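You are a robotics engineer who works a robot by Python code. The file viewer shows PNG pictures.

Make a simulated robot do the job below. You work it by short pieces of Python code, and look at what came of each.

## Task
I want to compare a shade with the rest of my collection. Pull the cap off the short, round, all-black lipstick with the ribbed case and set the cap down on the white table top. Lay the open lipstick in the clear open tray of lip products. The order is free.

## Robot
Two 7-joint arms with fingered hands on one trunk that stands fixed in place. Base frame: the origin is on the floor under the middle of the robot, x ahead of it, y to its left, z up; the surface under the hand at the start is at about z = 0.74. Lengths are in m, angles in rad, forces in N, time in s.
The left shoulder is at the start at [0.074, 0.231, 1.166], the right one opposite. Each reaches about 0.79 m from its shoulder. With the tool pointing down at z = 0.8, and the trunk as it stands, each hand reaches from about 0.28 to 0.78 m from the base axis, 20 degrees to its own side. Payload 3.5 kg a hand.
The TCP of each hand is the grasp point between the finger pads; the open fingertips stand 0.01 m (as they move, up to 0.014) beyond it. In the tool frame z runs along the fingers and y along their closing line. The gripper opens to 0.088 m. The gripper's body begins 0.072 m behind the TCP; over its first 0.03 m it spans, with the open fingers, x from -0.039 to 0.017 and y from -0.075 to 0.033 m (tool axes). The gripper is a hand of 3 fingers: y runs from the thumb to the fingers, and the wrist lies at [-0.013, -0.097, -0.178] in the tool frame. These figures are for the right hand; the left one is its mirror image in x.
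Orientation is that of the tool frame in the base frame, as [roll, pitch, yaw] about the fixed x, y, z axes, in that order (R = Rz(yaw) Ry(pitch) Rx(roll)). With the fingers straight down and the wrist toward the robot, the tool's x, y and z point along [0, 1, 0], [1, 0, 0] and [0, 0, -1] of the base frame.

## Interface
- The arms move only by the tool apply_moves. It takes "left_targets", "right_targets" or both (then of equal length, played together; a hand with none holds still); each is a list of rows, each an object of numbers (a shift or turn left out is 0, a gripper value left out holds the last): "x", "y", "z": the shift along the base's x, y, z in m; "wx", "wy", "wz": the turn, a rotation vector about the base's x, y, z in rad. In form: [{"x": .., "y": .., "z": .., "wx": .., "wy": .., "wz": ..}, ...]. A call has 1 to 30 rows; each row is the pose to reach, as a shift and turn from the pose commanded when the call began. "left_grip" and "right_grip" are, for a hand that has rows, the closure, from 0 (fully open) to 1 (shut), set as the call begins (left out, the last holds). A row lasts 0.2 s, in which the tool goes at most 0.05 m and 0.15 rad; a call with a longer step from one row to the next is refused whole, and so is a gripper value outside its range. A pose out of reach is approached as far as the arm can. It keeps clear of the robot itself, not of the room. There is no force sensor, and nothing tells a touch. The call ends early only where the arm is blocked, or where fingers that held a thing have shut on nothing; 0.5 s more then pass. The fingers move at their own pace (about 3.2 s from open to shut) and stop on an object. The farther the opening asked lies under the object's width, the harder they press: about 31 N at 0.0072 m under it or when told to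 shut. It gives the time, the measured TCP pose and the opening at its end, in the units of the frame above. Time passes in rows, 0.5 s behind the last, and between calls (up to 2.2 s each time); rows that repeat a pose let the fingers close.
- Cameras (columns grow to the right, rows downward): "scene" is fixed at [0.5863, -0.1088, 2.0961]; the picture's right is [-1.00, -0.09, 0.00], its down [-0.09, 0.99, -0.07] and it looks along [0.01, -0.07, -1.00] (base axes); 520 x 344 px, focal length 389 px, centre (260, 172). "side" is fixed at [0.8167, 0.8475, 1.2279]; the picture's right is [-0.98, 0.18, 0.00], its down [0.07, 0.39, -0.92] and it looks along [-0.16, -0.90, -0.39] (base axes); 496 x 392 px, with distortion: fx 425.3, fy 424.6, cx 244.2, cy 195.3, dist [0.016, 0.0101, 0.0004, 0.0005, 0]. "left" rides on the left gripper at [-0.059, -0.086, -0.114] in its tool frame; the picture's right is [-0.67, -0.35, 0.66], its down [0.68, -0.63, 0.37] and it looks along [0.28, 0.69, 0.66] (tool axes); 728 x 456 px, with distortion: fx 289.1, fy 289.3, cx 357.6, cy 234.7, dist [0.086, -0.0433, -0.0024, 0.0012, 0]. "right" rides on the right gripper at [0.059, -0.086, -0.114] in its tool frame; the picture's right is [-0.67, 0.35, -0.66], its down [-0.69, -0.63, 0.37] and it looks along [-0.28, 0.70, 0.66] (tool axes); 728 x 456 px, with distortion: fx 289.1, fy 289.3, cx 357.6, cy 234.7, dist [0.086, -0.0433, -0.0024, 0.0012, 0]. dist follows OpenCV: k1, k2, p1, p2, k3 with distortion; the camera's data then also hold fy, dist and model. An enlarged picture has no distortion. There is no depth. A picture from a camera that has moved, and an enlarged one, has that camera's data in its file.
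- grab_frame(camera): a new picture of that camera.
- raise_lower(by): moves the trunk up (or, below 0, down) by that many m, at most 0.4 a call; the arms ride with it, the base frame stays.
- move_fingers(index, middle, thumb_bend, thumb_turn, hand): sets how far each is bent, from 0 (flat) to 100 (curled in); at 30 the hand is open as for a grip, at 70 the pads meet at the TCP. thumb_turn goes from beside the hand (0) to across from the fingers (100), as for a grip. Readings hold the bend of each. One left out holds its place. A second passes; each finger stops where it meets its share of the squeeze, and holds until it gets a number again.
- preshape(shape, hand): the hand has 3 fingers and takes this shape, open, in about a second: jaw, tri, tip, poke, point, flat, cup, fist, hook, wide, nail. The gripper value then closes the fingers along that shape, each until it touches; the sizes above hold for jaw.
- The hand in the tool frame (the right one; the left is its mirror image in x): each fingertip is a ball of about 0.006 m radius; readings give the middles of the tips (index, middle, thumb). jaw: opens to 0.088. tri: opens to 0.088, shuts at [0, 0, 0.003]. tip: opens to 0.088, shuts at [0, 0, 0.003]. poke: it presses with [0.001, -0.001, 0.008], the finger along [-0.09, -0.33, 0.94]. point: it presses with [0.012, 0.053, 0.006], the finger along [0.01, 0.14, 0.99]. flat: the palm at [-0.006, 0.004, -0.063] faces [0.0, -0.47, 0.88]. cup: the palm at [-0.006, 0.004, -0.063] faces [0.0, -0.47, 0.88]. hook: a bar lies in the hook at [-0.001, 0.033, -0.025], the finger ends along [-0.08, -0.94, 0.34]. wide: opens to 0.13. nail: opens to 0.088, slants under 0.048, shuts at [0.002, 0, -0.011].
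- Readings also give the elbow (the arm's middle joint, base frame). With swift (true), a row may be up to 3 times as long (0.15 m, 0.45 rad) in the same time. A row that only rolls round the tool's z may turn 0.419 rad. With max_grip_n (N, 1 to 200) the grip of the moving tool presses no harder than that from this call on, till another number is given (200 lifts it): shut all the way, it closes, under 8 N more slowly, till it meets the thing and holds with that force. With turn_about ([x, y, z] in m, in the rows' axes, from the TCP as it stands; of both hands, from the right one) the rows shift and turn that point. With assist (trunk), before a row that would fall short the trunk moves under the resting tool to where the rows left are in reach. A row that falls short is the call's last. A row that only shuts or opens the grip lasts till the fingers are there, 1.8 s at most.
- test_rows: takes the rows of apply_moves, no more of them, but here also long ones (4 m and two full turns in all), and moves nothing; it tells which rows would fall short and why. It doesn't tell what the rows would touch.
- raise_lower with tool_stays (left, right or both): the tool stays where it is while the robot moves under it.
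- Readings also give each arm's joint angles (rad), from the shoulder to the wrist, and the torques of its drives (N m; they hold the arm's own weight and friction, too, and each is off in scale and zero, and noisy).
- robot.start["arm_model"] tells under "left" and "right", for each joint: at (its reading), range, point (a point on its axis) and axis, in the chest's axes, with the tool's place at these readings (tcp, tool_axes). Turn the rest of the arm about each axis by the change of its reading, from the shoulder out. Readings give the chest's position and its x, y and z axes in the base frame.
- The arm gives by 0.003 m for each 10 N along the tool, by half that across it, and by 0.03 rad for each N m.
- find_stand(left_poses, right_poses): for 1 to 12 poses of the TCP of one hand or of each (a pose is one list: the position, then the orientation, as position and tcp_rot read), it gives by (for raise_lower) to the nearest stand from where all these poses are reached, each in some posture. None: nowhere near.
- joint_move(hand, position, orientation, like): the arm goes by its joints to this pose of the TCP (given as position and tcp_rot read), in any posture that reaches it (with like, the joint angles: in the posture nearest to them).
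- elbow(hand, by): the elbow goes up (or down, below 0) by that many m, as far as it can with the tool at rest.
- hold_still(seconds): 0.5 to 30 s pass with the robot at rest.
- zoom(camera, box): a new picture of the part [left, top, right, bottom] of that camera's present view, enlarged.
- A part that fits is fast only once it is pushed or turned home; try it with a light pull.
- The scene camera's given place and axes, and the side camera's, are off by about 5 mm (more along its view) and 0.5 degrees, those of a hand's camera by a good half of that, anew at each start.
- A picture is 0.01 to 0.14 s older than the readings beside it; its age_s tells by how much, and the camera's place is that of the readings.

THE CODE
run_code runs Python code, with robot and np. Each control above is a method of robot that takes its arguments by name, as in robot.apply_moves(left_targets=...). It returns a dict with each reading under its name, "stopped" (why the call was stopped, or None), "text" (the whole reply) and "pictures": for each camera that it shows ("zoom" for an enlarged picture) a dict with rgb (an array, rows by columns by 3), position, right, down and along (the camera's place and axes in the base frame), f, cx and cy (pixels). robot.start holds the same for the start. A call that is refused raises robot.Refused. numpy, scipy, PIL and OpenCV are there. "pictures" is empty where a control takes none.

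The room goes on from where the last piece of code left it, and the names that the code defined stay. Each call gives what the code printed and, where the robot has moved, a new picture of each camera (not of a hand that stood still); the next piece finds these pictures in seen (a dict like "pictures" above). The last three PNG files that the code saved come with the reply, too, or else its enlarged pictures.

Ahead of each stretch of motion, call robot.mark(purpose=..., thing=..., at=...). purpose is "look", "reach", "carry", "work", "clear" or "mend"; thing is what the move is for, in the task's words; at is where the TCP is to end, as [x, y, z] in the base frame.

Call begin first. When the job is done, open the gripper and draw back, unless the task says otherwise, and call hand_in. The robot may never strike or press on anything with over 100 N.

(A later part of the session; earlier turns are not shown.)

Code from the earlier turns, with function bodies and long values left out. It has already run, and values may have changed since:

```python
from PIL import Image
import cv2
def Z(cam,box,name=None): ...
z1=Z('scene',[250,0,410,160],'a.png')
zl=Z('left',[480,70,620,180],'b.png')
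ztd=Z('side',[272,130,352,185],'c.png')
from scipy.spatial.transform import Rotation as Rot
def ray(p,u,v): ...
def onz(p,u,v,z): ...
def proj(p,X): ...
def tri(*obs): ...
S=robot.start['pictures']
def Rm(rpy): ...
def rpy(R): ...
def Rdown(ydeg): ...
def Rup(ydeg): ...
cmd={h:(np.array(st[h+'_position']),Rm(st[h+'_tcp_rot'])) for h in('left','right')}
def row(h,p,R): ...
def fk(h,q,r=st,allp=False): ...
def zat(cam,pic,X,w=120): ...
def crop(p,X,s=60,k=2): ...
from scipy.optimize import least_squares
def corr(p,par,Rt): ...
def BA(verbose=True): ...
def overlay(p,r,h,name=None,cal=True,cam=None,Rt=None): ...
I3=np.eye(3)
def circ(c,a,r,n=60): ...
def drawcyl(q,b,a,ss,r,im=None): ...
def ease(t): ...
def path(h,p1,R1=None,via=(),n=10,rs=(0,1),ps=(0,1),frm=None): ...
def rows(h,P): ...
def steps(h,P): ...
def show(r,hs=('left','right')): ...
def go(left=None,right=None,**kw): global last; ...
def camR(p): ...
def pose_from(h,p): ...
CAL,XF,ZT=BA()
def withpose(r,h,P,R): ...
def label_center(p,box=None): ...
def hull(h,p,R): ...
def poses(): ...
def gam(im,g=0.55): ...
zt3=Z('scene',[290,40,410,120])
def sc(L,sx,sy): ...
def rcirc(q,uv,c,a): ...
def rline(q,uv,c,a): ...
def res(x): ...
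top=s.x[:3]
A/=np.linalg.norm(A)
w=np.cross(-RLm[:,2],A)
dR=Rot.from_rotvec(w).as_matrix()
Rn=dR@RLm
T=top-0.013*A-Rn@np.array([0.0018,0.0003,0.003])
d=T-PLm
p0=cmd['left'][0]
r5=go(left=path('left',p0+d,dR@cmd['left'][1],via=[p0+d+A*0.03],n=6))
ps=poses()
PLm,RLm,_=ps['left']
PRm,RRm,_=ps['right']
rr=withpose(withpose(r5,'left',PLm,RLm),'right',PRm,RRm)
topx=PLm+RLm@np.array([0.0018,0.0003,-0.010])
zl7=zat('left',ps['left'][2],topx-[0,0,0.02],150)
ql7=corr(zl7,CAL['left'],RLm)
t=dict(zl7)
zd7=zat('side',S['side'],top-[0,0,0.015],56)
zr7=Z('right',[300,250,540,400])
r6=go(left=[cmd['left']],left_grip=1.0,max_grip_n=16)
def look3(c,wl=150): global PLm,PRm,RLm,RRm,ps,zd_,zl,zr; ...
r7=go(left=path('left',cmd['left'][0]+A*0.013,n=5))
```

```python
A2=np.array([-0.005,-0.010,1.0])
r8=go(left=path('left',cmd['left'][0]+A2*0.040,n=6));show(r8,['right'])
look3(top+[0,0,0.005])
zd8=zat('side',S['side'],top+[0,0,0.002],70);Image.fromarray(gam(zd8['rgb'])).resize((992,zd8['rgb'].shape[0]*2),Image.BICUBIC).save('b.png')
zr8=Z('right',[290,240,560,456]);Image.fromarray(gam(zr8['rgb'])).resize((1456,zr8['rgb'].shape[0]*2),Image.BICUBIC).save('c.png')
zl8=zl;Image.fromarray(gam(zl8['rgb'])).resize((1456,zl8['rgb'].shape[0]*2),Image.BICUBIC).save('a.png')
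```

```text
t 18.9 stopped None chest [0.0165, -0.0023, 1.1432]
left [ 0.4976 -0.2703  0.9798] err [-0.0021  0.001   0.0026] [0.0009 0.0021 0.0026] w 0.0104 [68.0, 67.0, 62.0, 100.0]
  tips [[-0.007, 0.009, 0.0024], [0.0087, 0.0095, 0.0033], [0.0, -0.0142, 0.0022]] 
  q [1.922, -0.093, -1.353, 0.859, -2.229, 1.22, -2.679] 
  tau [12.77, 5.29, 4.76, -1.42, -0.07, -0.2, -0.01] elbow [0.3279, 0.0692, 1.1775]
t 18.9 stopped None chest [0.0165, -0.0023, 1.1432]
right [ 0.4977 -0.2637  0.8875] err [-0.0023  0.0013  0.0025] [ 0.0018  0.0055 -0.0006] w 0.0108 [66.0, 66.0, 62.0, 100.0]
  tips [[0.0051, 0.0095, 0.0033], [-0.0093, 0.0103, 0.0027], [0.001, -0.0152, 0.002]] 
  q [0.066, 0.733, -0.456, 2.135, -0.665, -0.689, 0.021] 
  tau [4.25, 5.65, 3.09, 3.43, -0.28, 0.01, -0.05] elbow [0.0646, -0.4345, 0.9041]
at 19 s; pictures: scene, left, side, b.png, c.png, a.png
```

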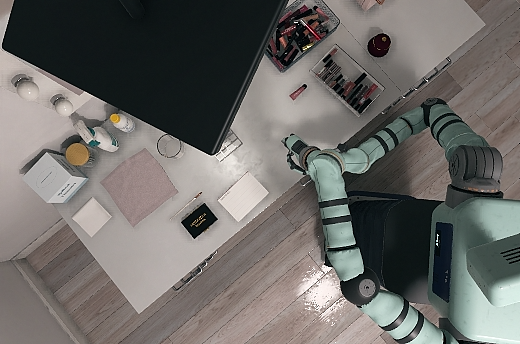

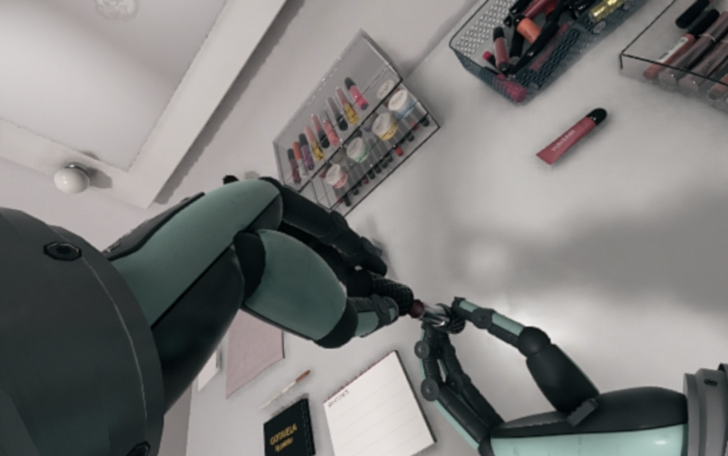

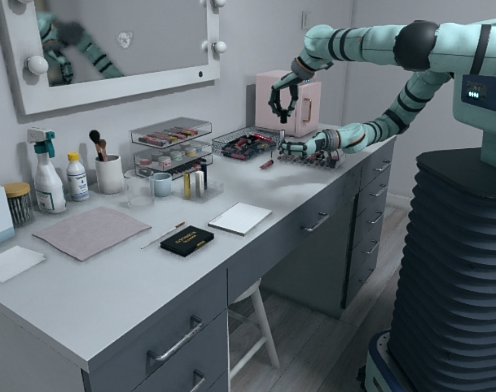

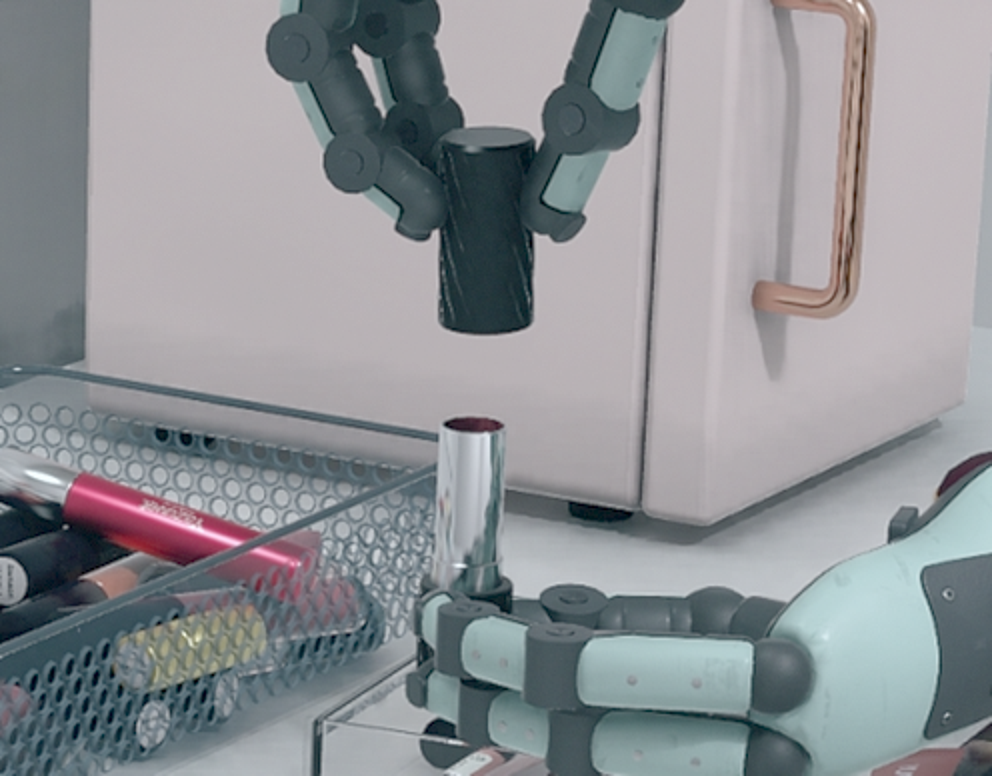

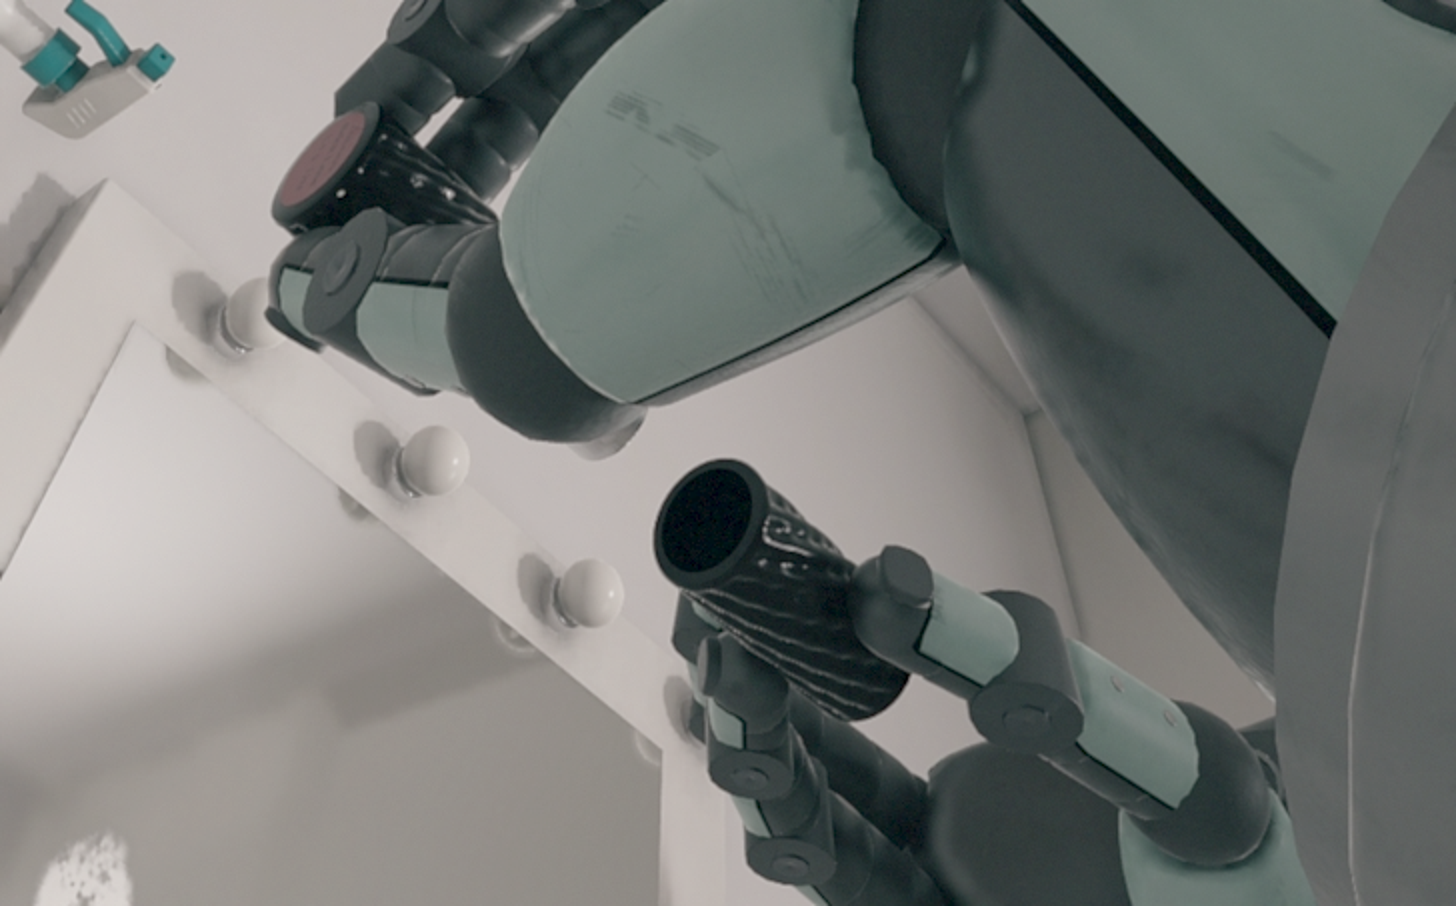

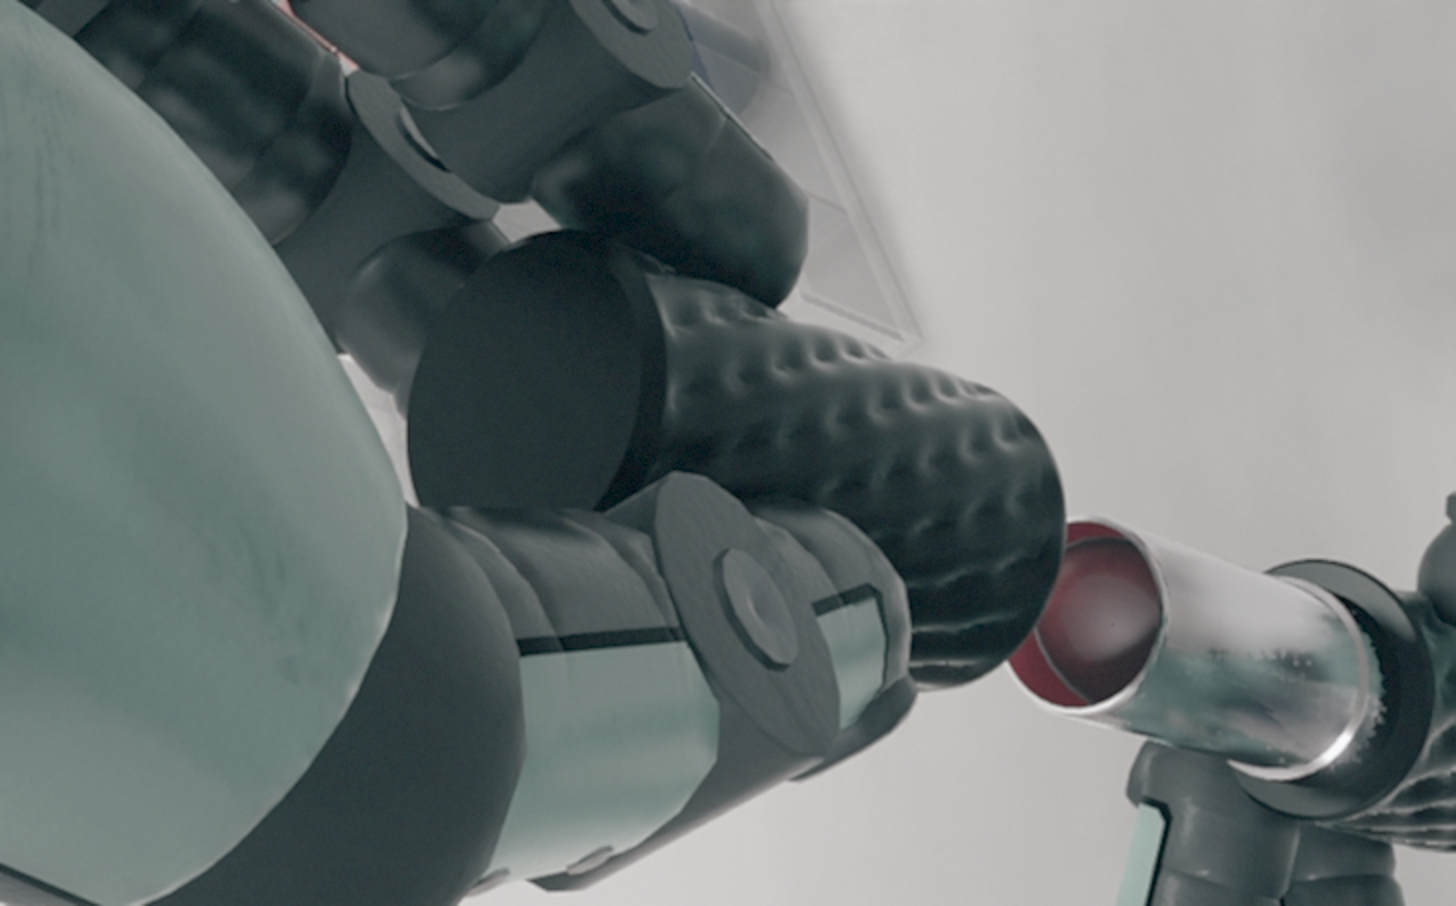

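```python
ql8=corr(zl8,CAL['left'],RLm);qd8=corr(zd8,CAL['side'],I3);qr8=corr(zr8,CAL['right'],RRm)
topc=sc([(411,410),(431,325),(490,258),(615,275),(640,360),(630,450),(600,505)],.5,.5)
botc=sc([(1010,400),(1050,455),(1067,520),(1055,590),(1010,655),(940,690)],.5,.5)
sil=sc([(790,320),(900,357)],.5,.5)
sils=sc([(440,160),(439,315),(536,150),(534,315)],.5,.5)
rb=sc([(655,540),(680,480),(725,459),(765,490),(760,540),(725,580),(690,588)],.5,.5)
rt_=sc([(904,690),(860,720)],.5,.5)
def res(x):
    c=x[:3];a=np.array([x[3],x[4],1]);a/=np.linalg.norm(a);r,rt,s1=0.0093,0.0084,x[5];os_=np.array([x[6],0,x[7]]);or_=x[8:11]
    e=[(rcirc(ql8,p,c,a)-rt)/1e-4 for p in topc]+[(rcirc(ql8,p,c-a*s1,a)-r+0.0001)/1e-4 for p in botc]
    e+=[(rline(ql8,p,c,a)-r)/1e-4 for p in sil]+[(rline(qd8,p,c+os_,a)-r)/1.5e-4 for p in sils]
    e+=list((proj(qd8,c+os_)-sc([(488,136)],.5,.5)[0])*1.19/qd8['f']/3e-4)+list((proj(qd8,c-a*s1+os_)-sc([(486.5,324)],.5,.5)[0])*1.19/qd8['f']/3e-4)
    e+=[(rcirc(qr8,p,c-a*s1+or_,a)-r+0.0001)/2e-4 for p in rb]+[(rcirc(qr8,p,c-a*0.001+or_,a)-r)/3e-4 for p in rt_]
    e+=[(s1-0.0365)/5e-4,(x[6]+0.0014)/1e-3,(x[7]-0.0012)/1e-3]+list(or_/1.5e-3)
    return e
s=least_squares(res,np.r_[PLm+[0,0,0.01],0,0,0.0365,np.zeros(5)],x_scale=1e-3)
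ct=s.x[:3];ca=np.array([s.x[3],s.x[4],1]);ca/=np.linalg.norm(ca)
print(s.x,np.sqrt(np.mean(s.fun**2)))
CAPA=RLm.T@ca;CAPB=RLm.T@(ct-ca*s.x[5]-PLm);print('cap bottom in tool',CAPB,'axis',CAPA,'world axis',ca)
# tray frame
qt=corr(zt3,CAL['scene'],I3);qtd=corr(ztd,CAL['side'],I3)
def s3(u,v):return ((u+.5)/3-.5,(v+.5)/3-.5)
Bc,e=tri((qt,*s3(594,47)),(qtd,81,99));print('B',Bc,e)
Dc,e=tri((qt,*s3(1240,626)),(qtd,459,152));print('D',Dc,e)
Cc,e=tri((qt,*s3(920,968)),(qtd,396,212));print('C',Cc,e)
ztop=np.mean([Bc[2],Dc[2],Cc[2]])
Bc=onz(qt,*s3(594,47),ztop);Dc=onz(qt,*s3(1240,626),ztop);Cc=onz(qt,*s3(920,968),ztop)
TU=(Dc-Bc)/np.linalg.norm(Dc-Bc);TV=np.cross(TU,[0,0,1]);TO=np.r_[Bc[:2],0]
print(ztop,TU,TV,np.degrees(np.arctan2(TV[1],TV[0])),np.linalg.norm(Dc-Bc),(Cc-Dc)@TV)
def tray(u,v,z):return TO+u*TU+v*TV+[0,0,z]
def totray(X):return np.array([(X-TO)@TU,(X-TO)@TV,X[2]])
def rect(q,z,name,k=5000,u0=-0.02,u1=0.25,v0=-0.06,v1=0.14):
    uu,vv=np.meshgrid(np.arange(u0,u1,1/k),np.arange(v0,v1,1/k))
    X=TO+uu[...,None]*TU+vv[...,None]*TV+[0,0,z]-q['position'];zz=X@q['along']
    im=cv2.remap(gam(q['rgb'],0.75),(q['cx']+q['f']*(X@q['right'])/zz).astype('f'),(q['cy']+q['f']*(X@q['down'])/zz).astype('f'),cv2.INTER_CUBIC)
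    for u in np.arange(0,u1,0.02):
        x=int(round((u-u0)*k));cv2.line(im,(x,0),(x,im.shape[0]),(0,200,255),1);cv2.putText(im,'%d'%round(u*1000),(x+2,15),0,0.5,(255,255,0))
    for v in np.arange(-0.04,v1,0.02):
        y=int(round((v-v0)*k));cv2.line(im,(0,y),(im.shape[1],y),(0,200,255),1);cv2.putText(im,'%d'%round(v*1000),(2,y-2),0,0.5,(255,255,0))
    Image.fromarray(im).save(name)
rect(qt,0.752,'a.png')
zhand=Z('left',[390,270,728,456]);Image.fromarray(gam(zhand['rgb'])).save('b.png')
```

```text
[ 0.4991 -0.2691  0.9878  0.0312  0.0146  0.0363 -0.0006  0.0009 -0.0003  0.0039  0.0016] 1.4419206272383078
cap bottom in tool [ 0.0001 -0.0011  0.0259] axis [ 0.0467  0.0036 -0.9989] world axis [0.0311 0.0146 0.9994]
B [ 0.371  -0.6805  0.7736] [0.0005141081336590543, 0.0005141081336591254]
D [ 0.1845 -0.5363  0.7737] [0.00020061810870801024, 0.00020061810870791643]
C [ 0.2639 -0.4348  0.775 ] [0.0003973909404230145, 0.00039739094042296125]
0.7741261507085019 [-0.7903  0.6127  0.    ] [ 0.6127  0.7903 -0.    ] 52.21620697100634 0.23493504781456032 0.12836711424035405
at 19 s; pictures: a.png, b.png
```

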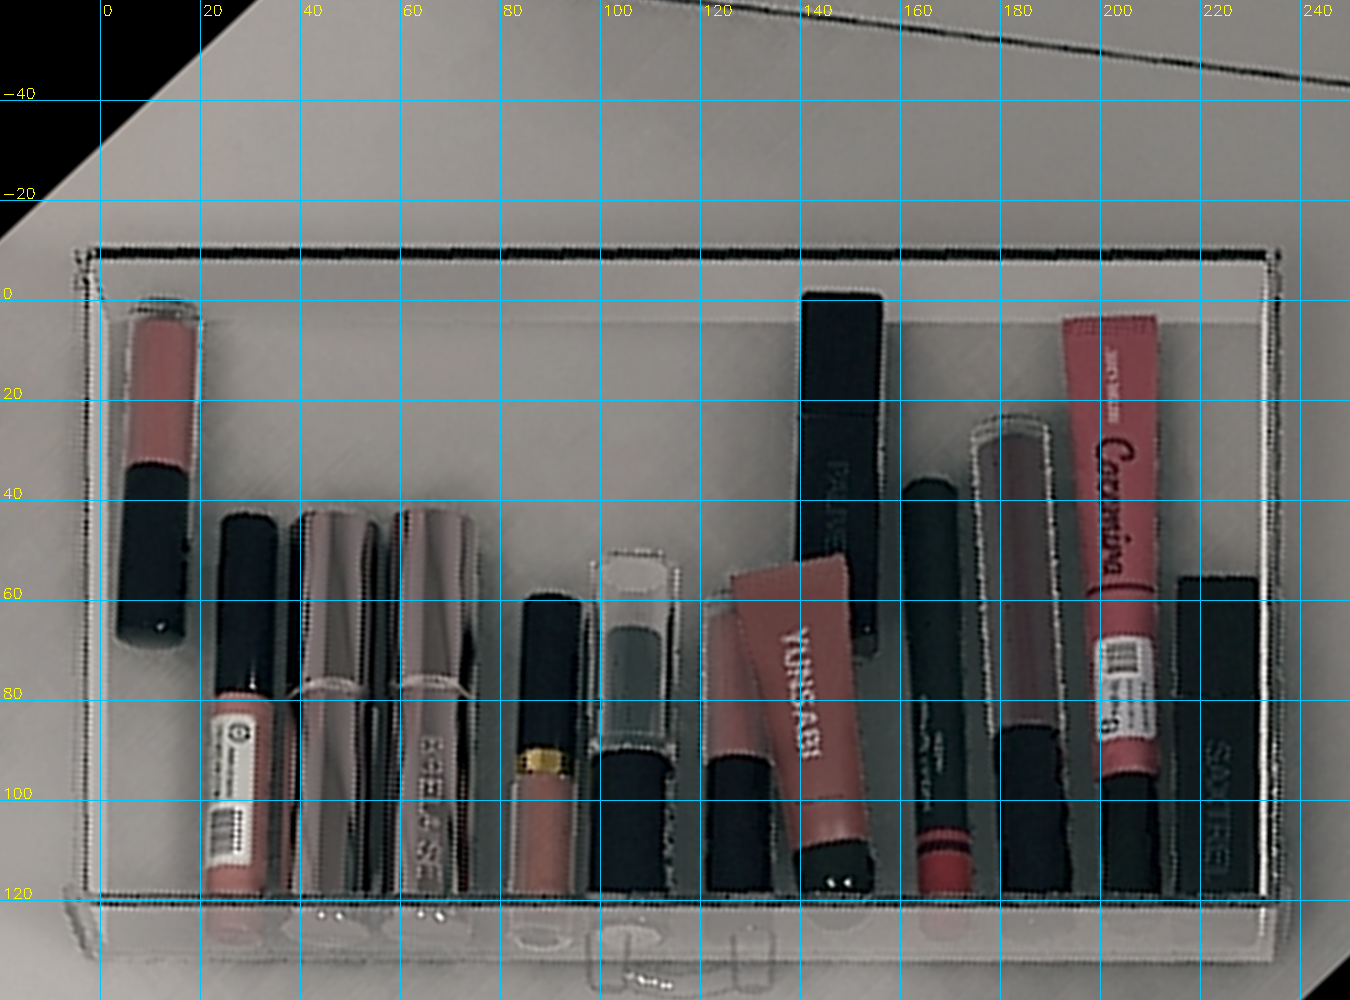

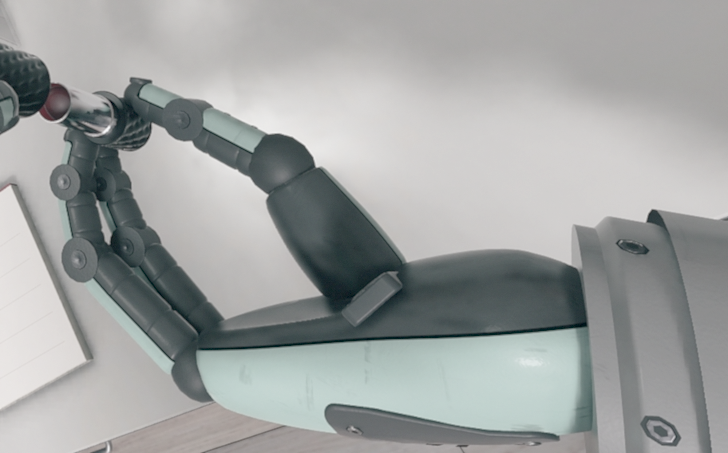

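```python
zh=Z('left',[400,280,570,420]);qh=corr(zh,CAL['left'],RLm)
def recttool(q,P,R,x,k=8000,y0=-0.05,y1=0.055,z0=-0.06,z1=0.018):
    yy,zz=np.meshgrid(np.arange(y0,y1,1/k),np.arange(z0,z1,1/k))
    X=P+x*R[:,0]+yy[...,None]*R[:,1]+zz[...,None]*R[:,2]-q['position'];d=X@q['along']
    im=cv2.remap(gam(q['rgb']),(q['cx']+q['f']*(X@q['right'])/d).astype('f'),(q['cy']+q['f']*(X@q['down'])/d).astype('f'),cv2.INTER_CUBIC)
    for y in np.arange(y0,y1,0.01):
        a=int(round((y-y0)*k));cv2.line(im,(a,0),(a,im.shape[0]),(0,200,255),1);cv2.putText(im,'%d'%round(y*1000),(a+2,15),0,0.5,(255,255,0))
    for z in np.arange(z0,z1,0.01):
        a=int(round((z-z0)*k));cv2.line(im,(0,a),(im.shape[1],a),(0,200,255),1);cv2.putText(im,'%d'%round(z*1000),(2,a-2),0,0.5,(255,255,0))
    return im
Image.fromarray(np.hstack([recttool(qh,PRm,RRm,0.001),recttool(qh,PRm,RRm,-0.011)])).save('a.png')
c=tray(0.09,0.035,0.752)
zt4=zat('scene',S['scene'],c,62);qt4=corr(zt4,CAL['scene'],I3)
rect(qt4,0.752,'b.png',k=8000,u0=0.0,u1=0.17,v0=-0.02,v1=0.09)
ztd4=zat('side',S['side'],c,64);Image.fromarray(gam(ztd['rgb'],0.7)).resize((1488,1164),Image.BICUBIC).save('c.png')
```

```text
at 19 s; pictures: a.png, b.png, c.png
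```

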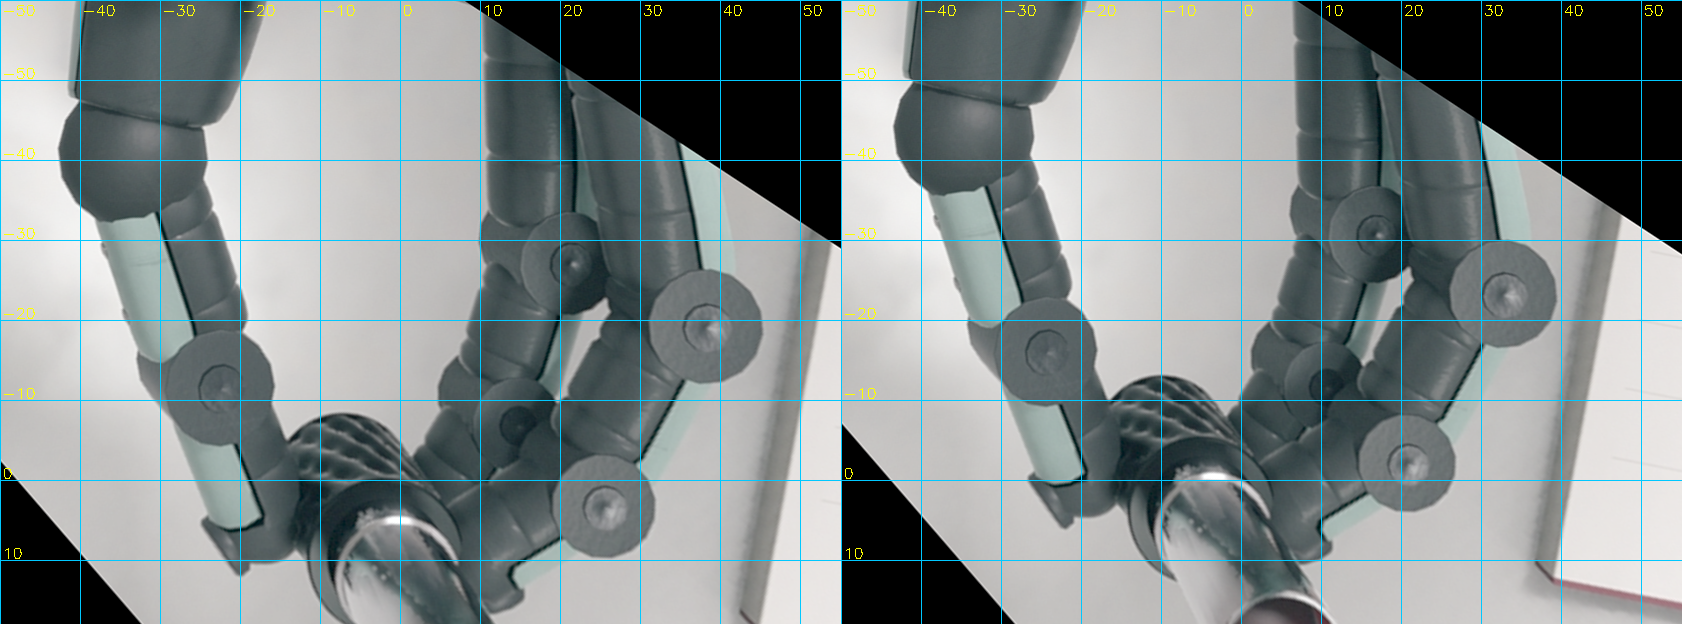

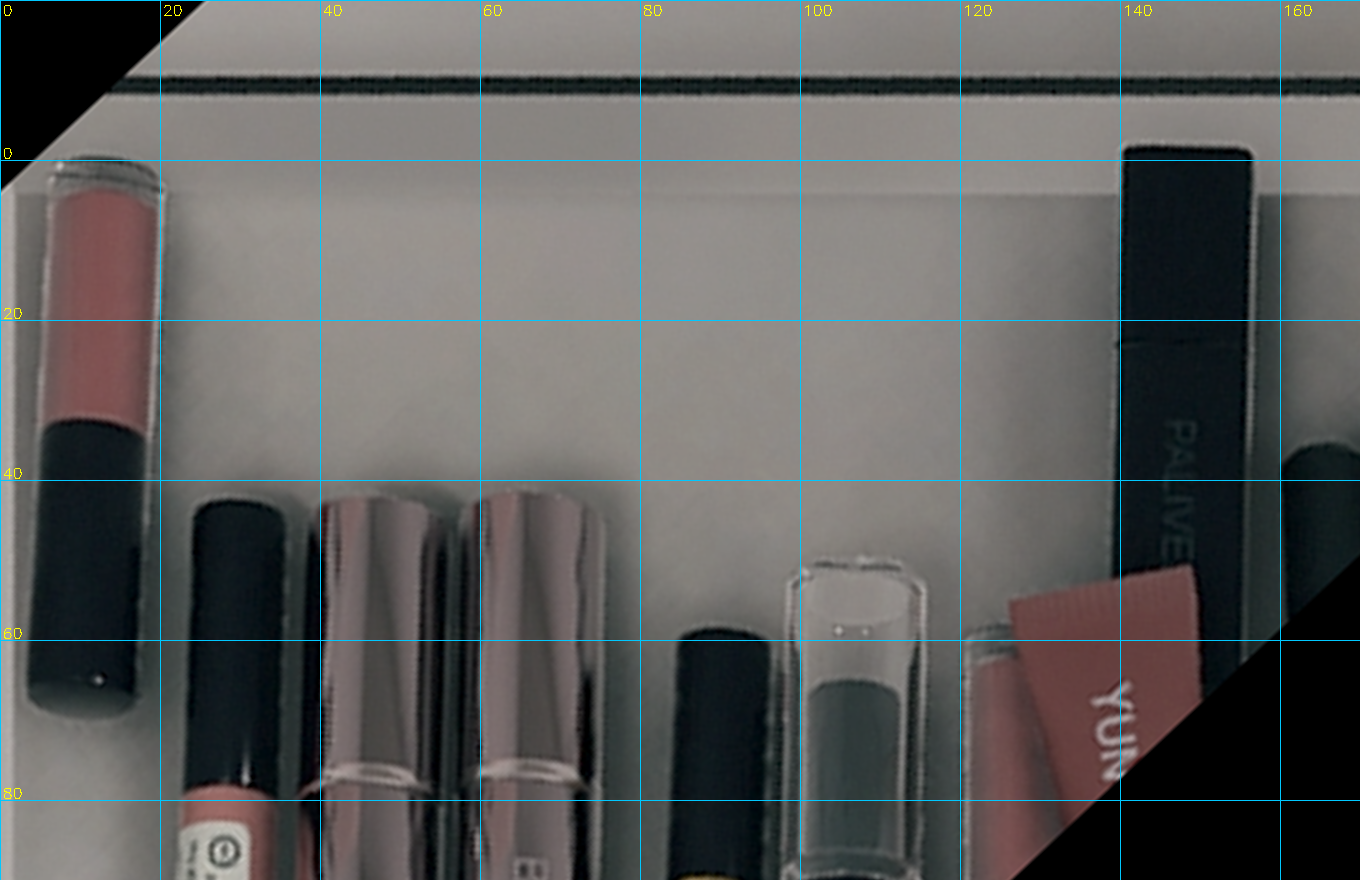

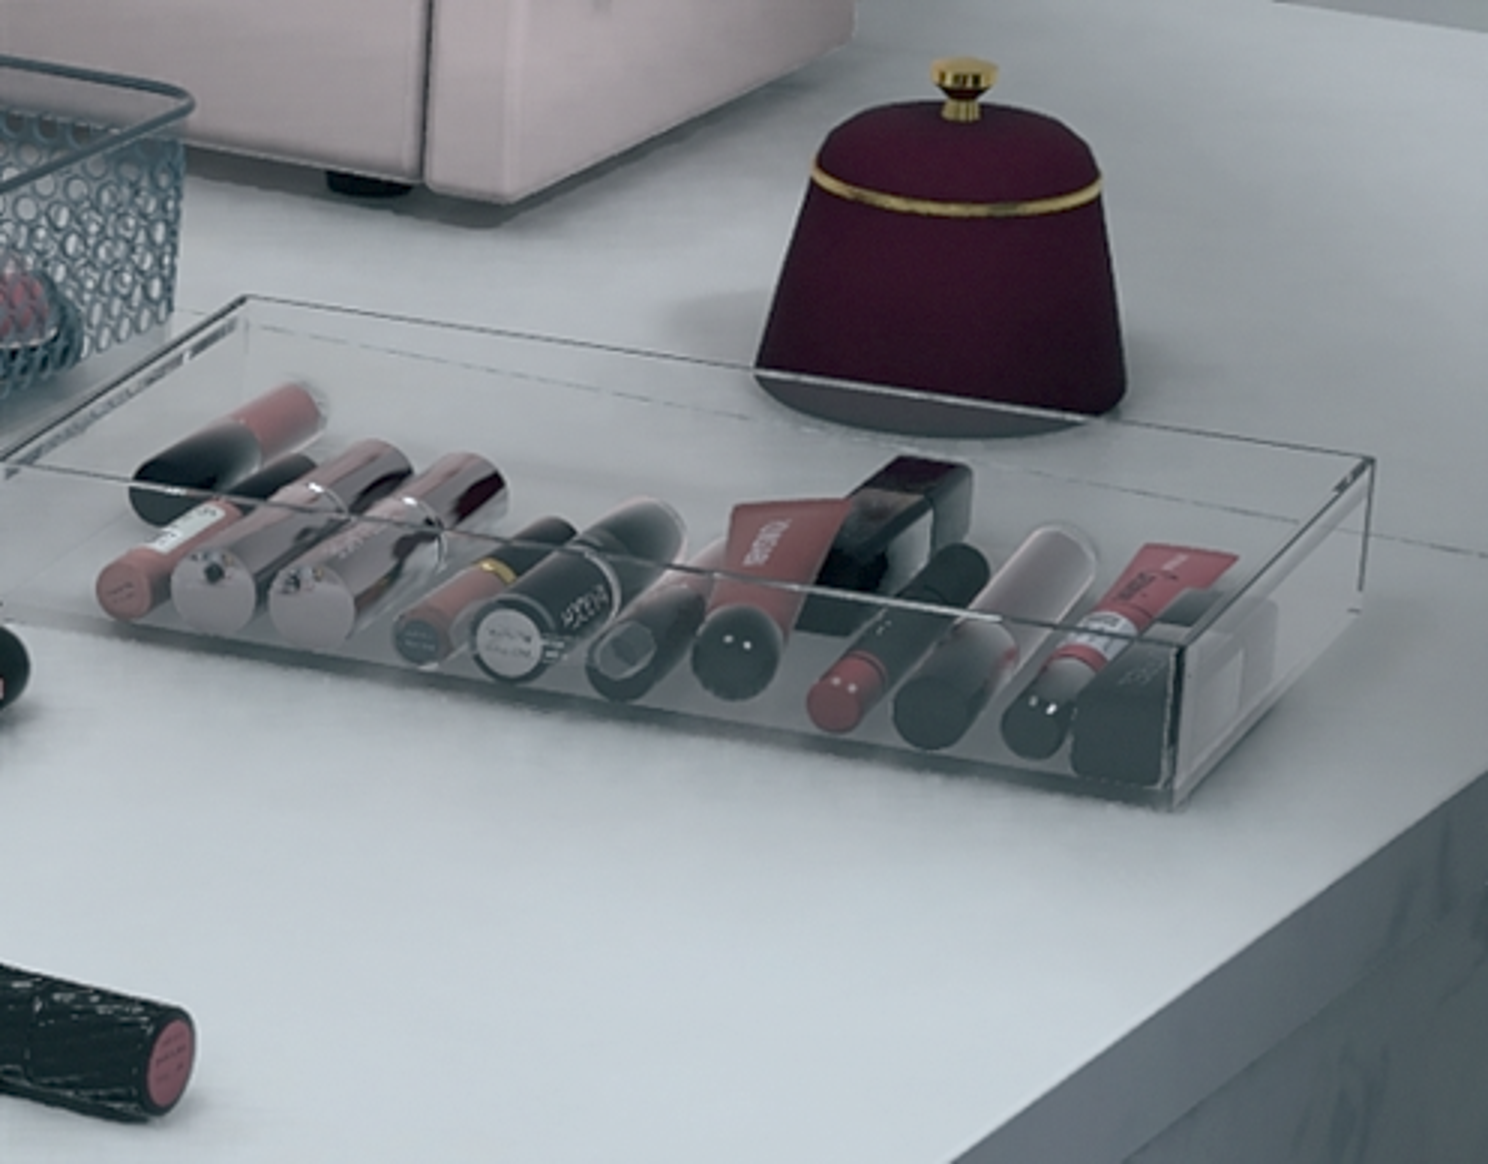

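```python
# open lipstick in right tool frame
tp,e=tri((ql8,*sc([(1084,613)],.5,.5)[0]),(qd8,*sc([(473-5,425+4)],.5,.5)[0]));print('sleeve tip in right tool',RRm.T@(tp-PRm),e)
print('sleeve len',(585-425)/5.06/np.cos(np.radians(14.5)),'dia',63/5.06)
def handspheres(dt,df):
    Sx=[]
    def seg(a,b,r,n=4):
        for t in np.linspace(0,1,n):Sx.append(np.r_[np.array(a)*(1-t)+np.array(b)*t,r])
    def disc(c,r,hw):
        for s_ in(-1,1):
            for t in np.linspace(0,2*np.pi,10,endpoint=False):Sx.append([c[0]+s_*(hw-1),c[1]+(r-1)*np.cos(t),c[2]+(r-1)*np.sin(t),1])
    seg([1,-14.5-dt,2],[0,-22.5-.8*dt,-14.5],6.5);disc([0,-22.5-.8*dt,-14.5],7,7);seg([0,-22.5-.8*dt,-14.5],[0,-32-.5*dt,-41],7.2,7);seg([-2,-21-dt,6],[4,-21-dt,6],2.5,2)
    for tip,dip,pip in(([6,10,3.3],[7,17.5,-6],[9,24,-27]),([-9,10.3,2.7],[-9.5,21,-5],[-10,32.5,-25.5])):
        tip=np.add(tip,[0,df,0]);dip=np.add(dip,[0,.9*df,0]);pip=np.add(pip,[0,.7*df,0])
        seg(tip,dip,6);disc(dip,5.8,6.3);seg(dip,pip,6,6);disc(pip,6.5,7)
    return np.array(Sx,float)
lipP=np.array([np.r_[p,0] for x,r in((10,9.3),(-1,9.3),(-12,9.3),(-28,6.4),(-44.5,6.4)) for p in circ(np.array([x,-2.3+x*0.015,3.5]),np.array([1.,0,0]),r,13)])
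def sdf(X):
    u,v,z=X.T;D=[]
    def box(u0,u1,v0,v1,z1):
        q=np.c_[np.maximum(u0-u,u-u1),np.maximum(v0-v,v-v1),z-z1];return np.linalg.norm(np.maximum(q,0),axis=1)+np.minimum(q.max(1),0)
    def cyl(uc,r,v0,v1):
        q=np.c_[np.hypot(u-uc,z-r)-r,np.maximum(v0-v,v-v1)];return np.linalg.norm(np.maximum(q,0),axis=1)+np.minimum(q.max(1),0)
    D=[box(-5,240,-2,1.2,31),box(139.5,157,2,70,17),cyl(12,7.5,2,68),cyl(29.5,6,43,125),cyl(47.5,9,44,125),cyl(66.5,9,44,125),cyl(90.5,6,59.5,125),cyl(107,9,52.5,125),cyl(127,7,59,125),box(126,149,57,120,22)]
    return np.array(D)
def Rt_(phi,lx,ly):  # in tray coords (u,v,z) (left-handed, so work in the base frame)
    R=Rdown(np.degrees(np.arctan2(TV[1],TV[0]))-phi)@Rot.from_euler('xy',[lx,ly],degrees=True).as_matrix();return R
M=np.array([TU,TV,[0,0,1]])
def ev(x,HS,det=False):
    u,v,phi,lx,ly,gap=x;R=M@Rt_(phi,lx,ly)
    L=lipP[:,:3]@R.T;z=-L[:,2].min()+gap;o=np.array([u,v,z])
    Hh=HS[:,:3]@R.T+o
    dh=(sdf(Hh)-HS[:,3]).min(1);dl=sdf(L+o).min(1);fl=(Hh[:,2]-HS[:,3]).min()
    drop=(R@[-1,-2.3,3.5]+o)[2]-9.3
    if det:return dict(z=z,dh=dh.round(1),dl=dl.round(1),floor=fl,drop=drop)
    return min(dh.min(),dl.min(),fl+1.5),drop
from scipy.optimize import differential_evolution as de
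HS=handspheres(3.5,3.5)
for md in(1,3,5):
  for pr_ in((-110,-50),(-50,-15),(-15,50),(50,110)):
    def f(x):
        c,d=ev(np.r_[x,0],HS);return -c+3*max(0,d-md)+0.002*abs(x[3])
    s=de(f,[(50,130),(5,55),pr_,(-20,20),(-20,20)],seed=1,maxiter=60,popsize=12,tol=1e-3,polish=False)
    print(md,s.x.round(1),np.round(ev(np.r_[s.x,0],HS),2))
```

```text
sleeve tip in right tool [-0.0425 -0.0049  0.0037] [0.00035370036142691393, 0.00035370036142698717]
sleeve len 32.660879437080965 dia 12.450592885375496
1 [ 93.9  24.3 -79.6  -2.2 -14.6] [6.26 2.45]
1 [108.4   7.2 -23.7  -0.1   4. ] [-0.04  0.74]
1 [67.3  7.2 26.7 13.4 -6.2] [-0.27  0.98]
1 [81.2 20.  83.3 -1.1 -2. ] [5.43 0.37]
3 [ 93.5  24.5 -79.9  -2.2 -15.5] [6.29 2.57]
3 [ 71.5   6.  -36.8   0.2   2. ] [-0.24  0.38]
3 [123.9   5.7  26.8 -11.2   4.2] [-0.13  0.58]
3 [104.9  35.4  90.8  -1.1   4.5] [6.11 0.82]
5 [ 91.8  26.5 -79.5  -2.6 -20. ] [6.44 3.17]
5 [ 90.8   7.2 -23.7   0.    3.8] [-0.04  0.71]
5 [ 73.8   7.3  28.2   5.5 -19.5] [-0.24  3.13]
5 [104.8  35.4  90.5  -1.1   4.4] [6.11 0.81]
at 19 s; pictures: none, as the robot has not moved
```

```python
lipP=np.array([np.r_[p,0] for x,r in((10,9.3),(4,9.3),(-1,9.3),(-6,9.3),(-12,9.3),(-18,6.5),(-24,6.4),(-30,6.4),(-36,6.4),(-40,6.4),(-44,6.4)) for p in circ(np.array([x,-2.3+x*0.02,3.5]),np.array([1.,0,0]),r,13)])
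def sdf(X):
    u,v,z=X.T
    def box(u0,u1,v0,v1,z1):
        q=np.c_[np.maximum(u0-u,u-u1),np.maximum(v0-v,v-v1),z-z1];return np.linalg.norm(np.maximum(q,0),axis=1)+np.minimum(q.max(1),0)
    def cyl(uc,r,v0,v1):
        q=np.c_[np.hypot(u-uc,np.maximum(z-r,0))-r,np.maximum(v0-v,v-v1)];return np.linalg.norm(np.maximum(q,0),axis=1)+np.minimum(q.max(1),0)
    return np.array([box(-50,290,-100,1.2,31),box(139.5,257,2,70,17),cyl(12,7.5,2,68),cyl(29.5,6,43,125),cyl(47.5,9,44,125),cyl(66.5,9,44,125),cyl(90.5,6,59.5,125),cyl(107,9,52.5,125),cyl(127,7,59,125),box(126,149,57,120,22)])
def ev(x,HS,det=False):
    u,v,phi,lx,ly,gap=x;R=M@Rt_(phi,lx,ly)
    L=lipP[:,:3]@R.T;z=-L[:,2].min()+gap;o=np.array([u,v,z])
    Hh=HS[:,:3]@R.T+o
    dh=(sdf(Hh)-HS[:,3]).min(1);dl=sdf(L+o).min(1);fl=(Hh[:,2]-HS[:,3]).min()
    drop=(R@[-1,-2.3,3.5]+o)[2]-9.3
    if det:return dict(z=z,dh=dh.round(1),dl=dl.round(1),floor=fl,drop=drop)
    return min(dh.min(),dl.min(),fl+1.5),drop
for md in(1,3,5):
  for pr_ in((-110,-50),(-50,-15),(-15,15),(15,50),(50,110)):
    def f(x):
        c,d=ev(np.r_[x,0],HS);return -c+3*max(0,d-md)+0.002*abs(x[3])
    s=de(f,[(50,130),(5,55),pr_,(-20,20),(0,20)],seed=1,maxiter=60,popsize=10,tol=1e-3,polish=False)
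    print(md,s.x.round(1),np.round(ev(np.r_[s.x,0],HS),2))
```

```text
1 [ 92.1  14.  -83.7   0.    1.9] [1.52 0.35]
1 [111.5  27.9 -47.5  -6.    5.1] [-0.07  0.91]
1 [ 85.6  28.7 -14.7  12.6   5.6] [-0.74  0.98]
1 [ 98.   38.5  44.4 -15.6   5.1] [0.84 0.98]
1 [ 97.   42.   56.1 -17.8   5. ] [0.07 1.  ]
3 [ 97.   14.1 -84.4  -0.1   3.3] [1.53 0.61]
3 [ 85.9  29.2 -16.3   9.9   8.3] [0.2 3. ]
3 [ 87.   32.3 -11.4   2.5   8. ] [0.13 2.99]
3 [ 97.6  37.8  41.5 -15.7   7.8] [1.65 2.99]
3 [ 95.9  41.1  53.1 -20.    7.4] [0.49 2.83]
5 [ 97.   14.1 -84.3  -0.1   3.1] [1.53 0.59]
5 [122.   38.3 -23.7 -16.5  10.6] [0.28 4.99]
5 [ 92.2  41.4  13.3 -13.4  10.7] [1.03 4.99]
5 [ 97.6  37.3  39.6 -13.5  10.7] [2.25 5.  ]
5 [ 95.1  40.5  51.4 -19.8  10.4] [0.85 4.97]
at 19 s; pictures: none, as the robot has not moved
```

```python
knob,e=tri((corr(z1,CAL['scene'],I3),376,84),(qtd,321,22));print('knob',knob,totray(knob),e)
for x in([97.6,37.8,41.5,-15.7,7.8,0],[97.6,37,40,-12,9,0],[97.6,36.5,39,-10,9,0],[97.6,37,40,-13,9,0]):
    print(x,ev(x,HS,True))
XP=[97.6,37,40,-13,9,0];ZF=0.743
RP=Rt_(*XP[2:5]);PP=tray(XP[0]/1e3,XP[1]/1e3,ZF+ev(XP,HS,True)['z']/1e3);print('place',PP,rpy(RP))
hd=np.array([0,0.6,0.8]);W=np.array([-0.013,-0.097,-0.178])
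body=np.array([p for s_ in np.linspace(0,0.085,6) for p in circ(W+hd*s_,hd,0.042,16)]+[np.array([0.059,-0.086,-0.114])+0.025*np.array(d) for d in np.r_[np.eye(3),-np.eye(3)]])
def jar_clear(p,R):
    X=p+body@R.T;rr_=np.linalg.norm(X[:,:2]-knob[:2],axis=1)
    return min(np.hypot(np.maximum(rr_-0.008,0),np.maximum(X[:,2]-knob[2],0)).min(),np.hypot(np.maximum(rr_-0.033,0),np.maximum(X[:,2]-knob[2]+0.014,0)).min())
print('jar clearance',jar_clear(PP,RP))
N=22
PR=path('right',PP+[0,0,0.05],RP,via=[cmd['right'][0]+[-0.02,-0.13,0.0],PP+[0,0,0.14]],n=N,rs=(0.06,0.98),ps=(0,1))
CS=np.array([0.512,-0.242])
Rc=Rot.from_rotvec(np.cross(ca,[0,0,1])).as_matrix()@cmd['left'][1]
Rc=Rot.from_euler('z',-5,degrees=True).as_matrix()@Rc
PC=np.r_[CS,0.741+0.026]
PL=path('left',PC+[0,0,0.022],Rc,via=[np.r_[CS,0.93]],n=N,rs=(0.25,0.9),ps=(0.27,1))
print(steps('right',PR),steps('left',PL))
print(robot.test_rows(right_targets=rows('right',PR+[(PP,RP)]),left_targets=rows('left',PL+[(PC-[0,0,0.004],Rc)]))['text'])
print([round(float(np.linalg.norm(hull('right',*a)[:,None]-hull('left',*b)[None],axis=2).min()),3) for a,b in zip(PR,PL)])
print([round(float((p+body@R.T)[:,2].min()),3) for p,R in PR]);print([round(float(jar_clear(*a)),3) for a in PR])
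```

```text
knob [ 0.2133 -0.6947  0.8118] [ 0.1153 -0.1078  0.8118] [6.284695311985564e-06, 6.284695311889303e-06]
[97.6, 37.8, 41.5, -15.7, 7.8, 0] {'z': np.float64(16.350029963624092), 'dh': array([ 1.7, 15.4, 50. , 35.6, 15.5,  1.6,  3.4,  1.6, 23.6, 27.6]), 'dl': array([ 1.7, 27.2, 43. , 40.9, 27.6, 11.8, 10.2,  1.6, 19.2, 22.4]), 'floor': np.float64(1.2875184225958716), 'drop': np.float64(2.9594450431420274)}
[97.6, 37, 40, -12, 9, 0] {'z': np.float64(17.059220658120772), 'dh': array([ 2.5, 17.3, 49.6, 35. , 14.7,  1.3,  3.9,  1.3, 23.3, 27.2]), 'dl': array([ 1.6, 26.9, 42.7, 40.7, 27.8, 12.5, 11.5,  2.7, 19.5, 22.8]), 'floor': np.float64(3.418598998378995), 'drop': np.float64(3.749109269233454)}
[97.6, 36.5, 39, -10, 9, 0] {'z': np.float64(17.02308344209904), 'dh': array([ 2.5, 18.2, 49.5, 34.8, 14.3,  1. ,  4. ,  0.8, 23. , 26.9]), 'dl': array([ 1.5, 26.9, 42.3, 40.4, 27.8, 12.9, 12.2,  3.4, 19.9, 23.2]), 'floor': np.float64(4.172113828794563), 'drop': np.float64(3.767784358207713)}
[97.6, 37, 40, -13, 9, 0] {'z': np.float64(17.072642172524183), 'dh': array([ 2.1, 17. , 49.8, 35.3, 15. ,  1.5,  4.1,  1.4, 23.4, 27.2]), 'dl': array([ 1.6, 27. , 42.6, 40.7, 27.7, 12.4, 11.5,  2.6, 19.5, 22.7]), 'floor': np.float64(3.0420819552534297), 'drop': np.float64(3.7368813468033384)}
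place [ 0.3161 -0.5911  0.7601] [ 2.9147 -0.1571  1.784 ]
jar clearance 0.02821200849158337
(np.float64(0.034566007973108936), 0.1399155268247521) (np.float64(0.02023556578817509), 0.010276813303457137)
left hand would fall short: row 23 (row 23: the arm would meet the robot's body; short by 0.004 m and 0.0 rad; the last pose is in reach with the trunk moved by -0.1 m; with assist the robot looks for a place from which the rows are in reach)
left fingertips at the last pose, as now bent (base frame): [[0.513, -0.252, 0.762], [0.524, -0.241, 0.763], [0.501, -0.231, 0.763]]
right fingertips at the last pose, as now bent (base frame): [[0.323, -0.584, 0.763], [0.327, -0.597, 0.761], [0.3, -0.592, 0.757]]
[0.092, 0.092, 0.093, 0.095, 0.089, 0.087, 0.092, 0.109, 0.135, 0.168, 0.205, 0.242, 0.273, 0.301, 0.324, 0.34, 0.353, 0.361, 0.366, 0.368, 0.369, 0.369]
[0.801, 0.801, 0.803, 0.806, 0.81, 0.817, 0.825, 0.835, 0.847, 0.86, 0.874, 0.882, 0.889, 0.894, 0.897, 0.898, 0.897, 0.89, 0.883, 0.877, 0.873, 0.872]
[0.379, 0.373, 0.365, 0.354, 0.34, 0.323, 0.304, 0.283, 0.261, 0.239, 0.216, 0.192, 0.17, 0.151, 0.135, 0.12, 0.106, 0.094, 0.084, 0.077, 0.073, 0.072]
at 19 s; pictures: scene, side
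```

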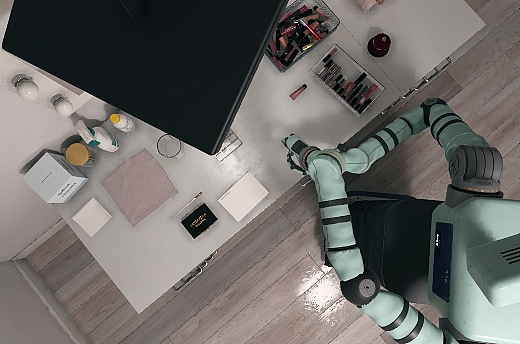

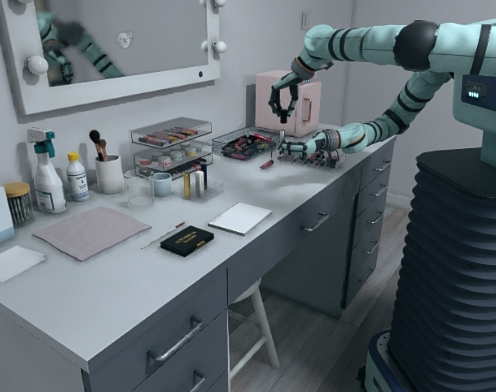

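```python
qS=corr(S['scene'],CAL['scene'],I3);e0=onz(qS,139,313,0.741);e1=onz(qS,384,112,0.741);en=np.cross([0,0,1],(e1-e0)/np.linalg.norm(e1-e0))
N=24
PR=path('right',PP+[0,0,0.05],RP,via=[cmd['right'][0]+[-0.03,-0.15,-0.005],PP+[0,0,0.14]],n=N,rs=(0.14,0.99),ps=(0,1))
for cs in([0.512,-0.232],[0.52,-0.225],[0.53,-0.22],[0.52,-0.215],[0.535,-0.21]):
  for dy in(-5,-10):
    Rc=Rot.from_euler('z',dy,degrees=True).as_matrix()@Rot.from_rotvec(np.cross(ca,[0,0,1])).as_matrix()@cmd['left'][1]
    PC=np.r_[cs,0.767]
    PL=path('left',PC+[0,0,0.022],Rc,via=[np.r_[cs,0.93]],n=N,rs=(0.25,0.9),ps=(0.3,1))
    t=robot.test_rows(right_targets=rows('right',PR+[PR[-1]]*3),left_targets=rows('left',PL+[(PC-[0,0,k],Rc) for k in(0.004,0.012,0.02)]))['text']
    print(cs,dy,round(float((PC-e0)@en),3),t.split('\n')[0][:120])
D=[np.linalg.norm(hull('right',*a)[:,None]-hull('left',*b)[None],axis=2) for a,b in zip(PR,PL)]
print([(round(float(d.min()),3),divmod(int(d.argmin()),7)) for d in D[:12]])
```

```text
[0.512, -0.232] -5 0.072 every row is in reach
[0.512, -0.232] -10 0.072 every row is in reach
[0.52, -0.225] -5 0.073 every row is in reach
[0.52, -0.225] -10 0.073 every row is in reach
[0.53, -0.22] -5 0.076 every row is in reach
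[0.53, -0.22] -10 0.076 every row is in reach
[0.52, -0.215] -5 0.066 every row is in reach
[0.52, -0.215] -10 0.066 every row is in reach
[0.535, -0.21] -5 0.073 every row is in reach
[0.535, -0.21] -10 0.073 every row is in reach
[(0.092, (0, 0)), (0.092, (0, 0)), (0.093, (0, 0)), (0.096, (0, 0)), (0.096, (1, 0)), (0.096, (1, 0)), (0.1, (1, 0)), (0.111, (1, 0)), (0.13, (1, 0)), (0.157, (1, 0)), (0.189, (1, 0)), (0.225, (1, 0))]
at 19 s; pictures: scene, side
```

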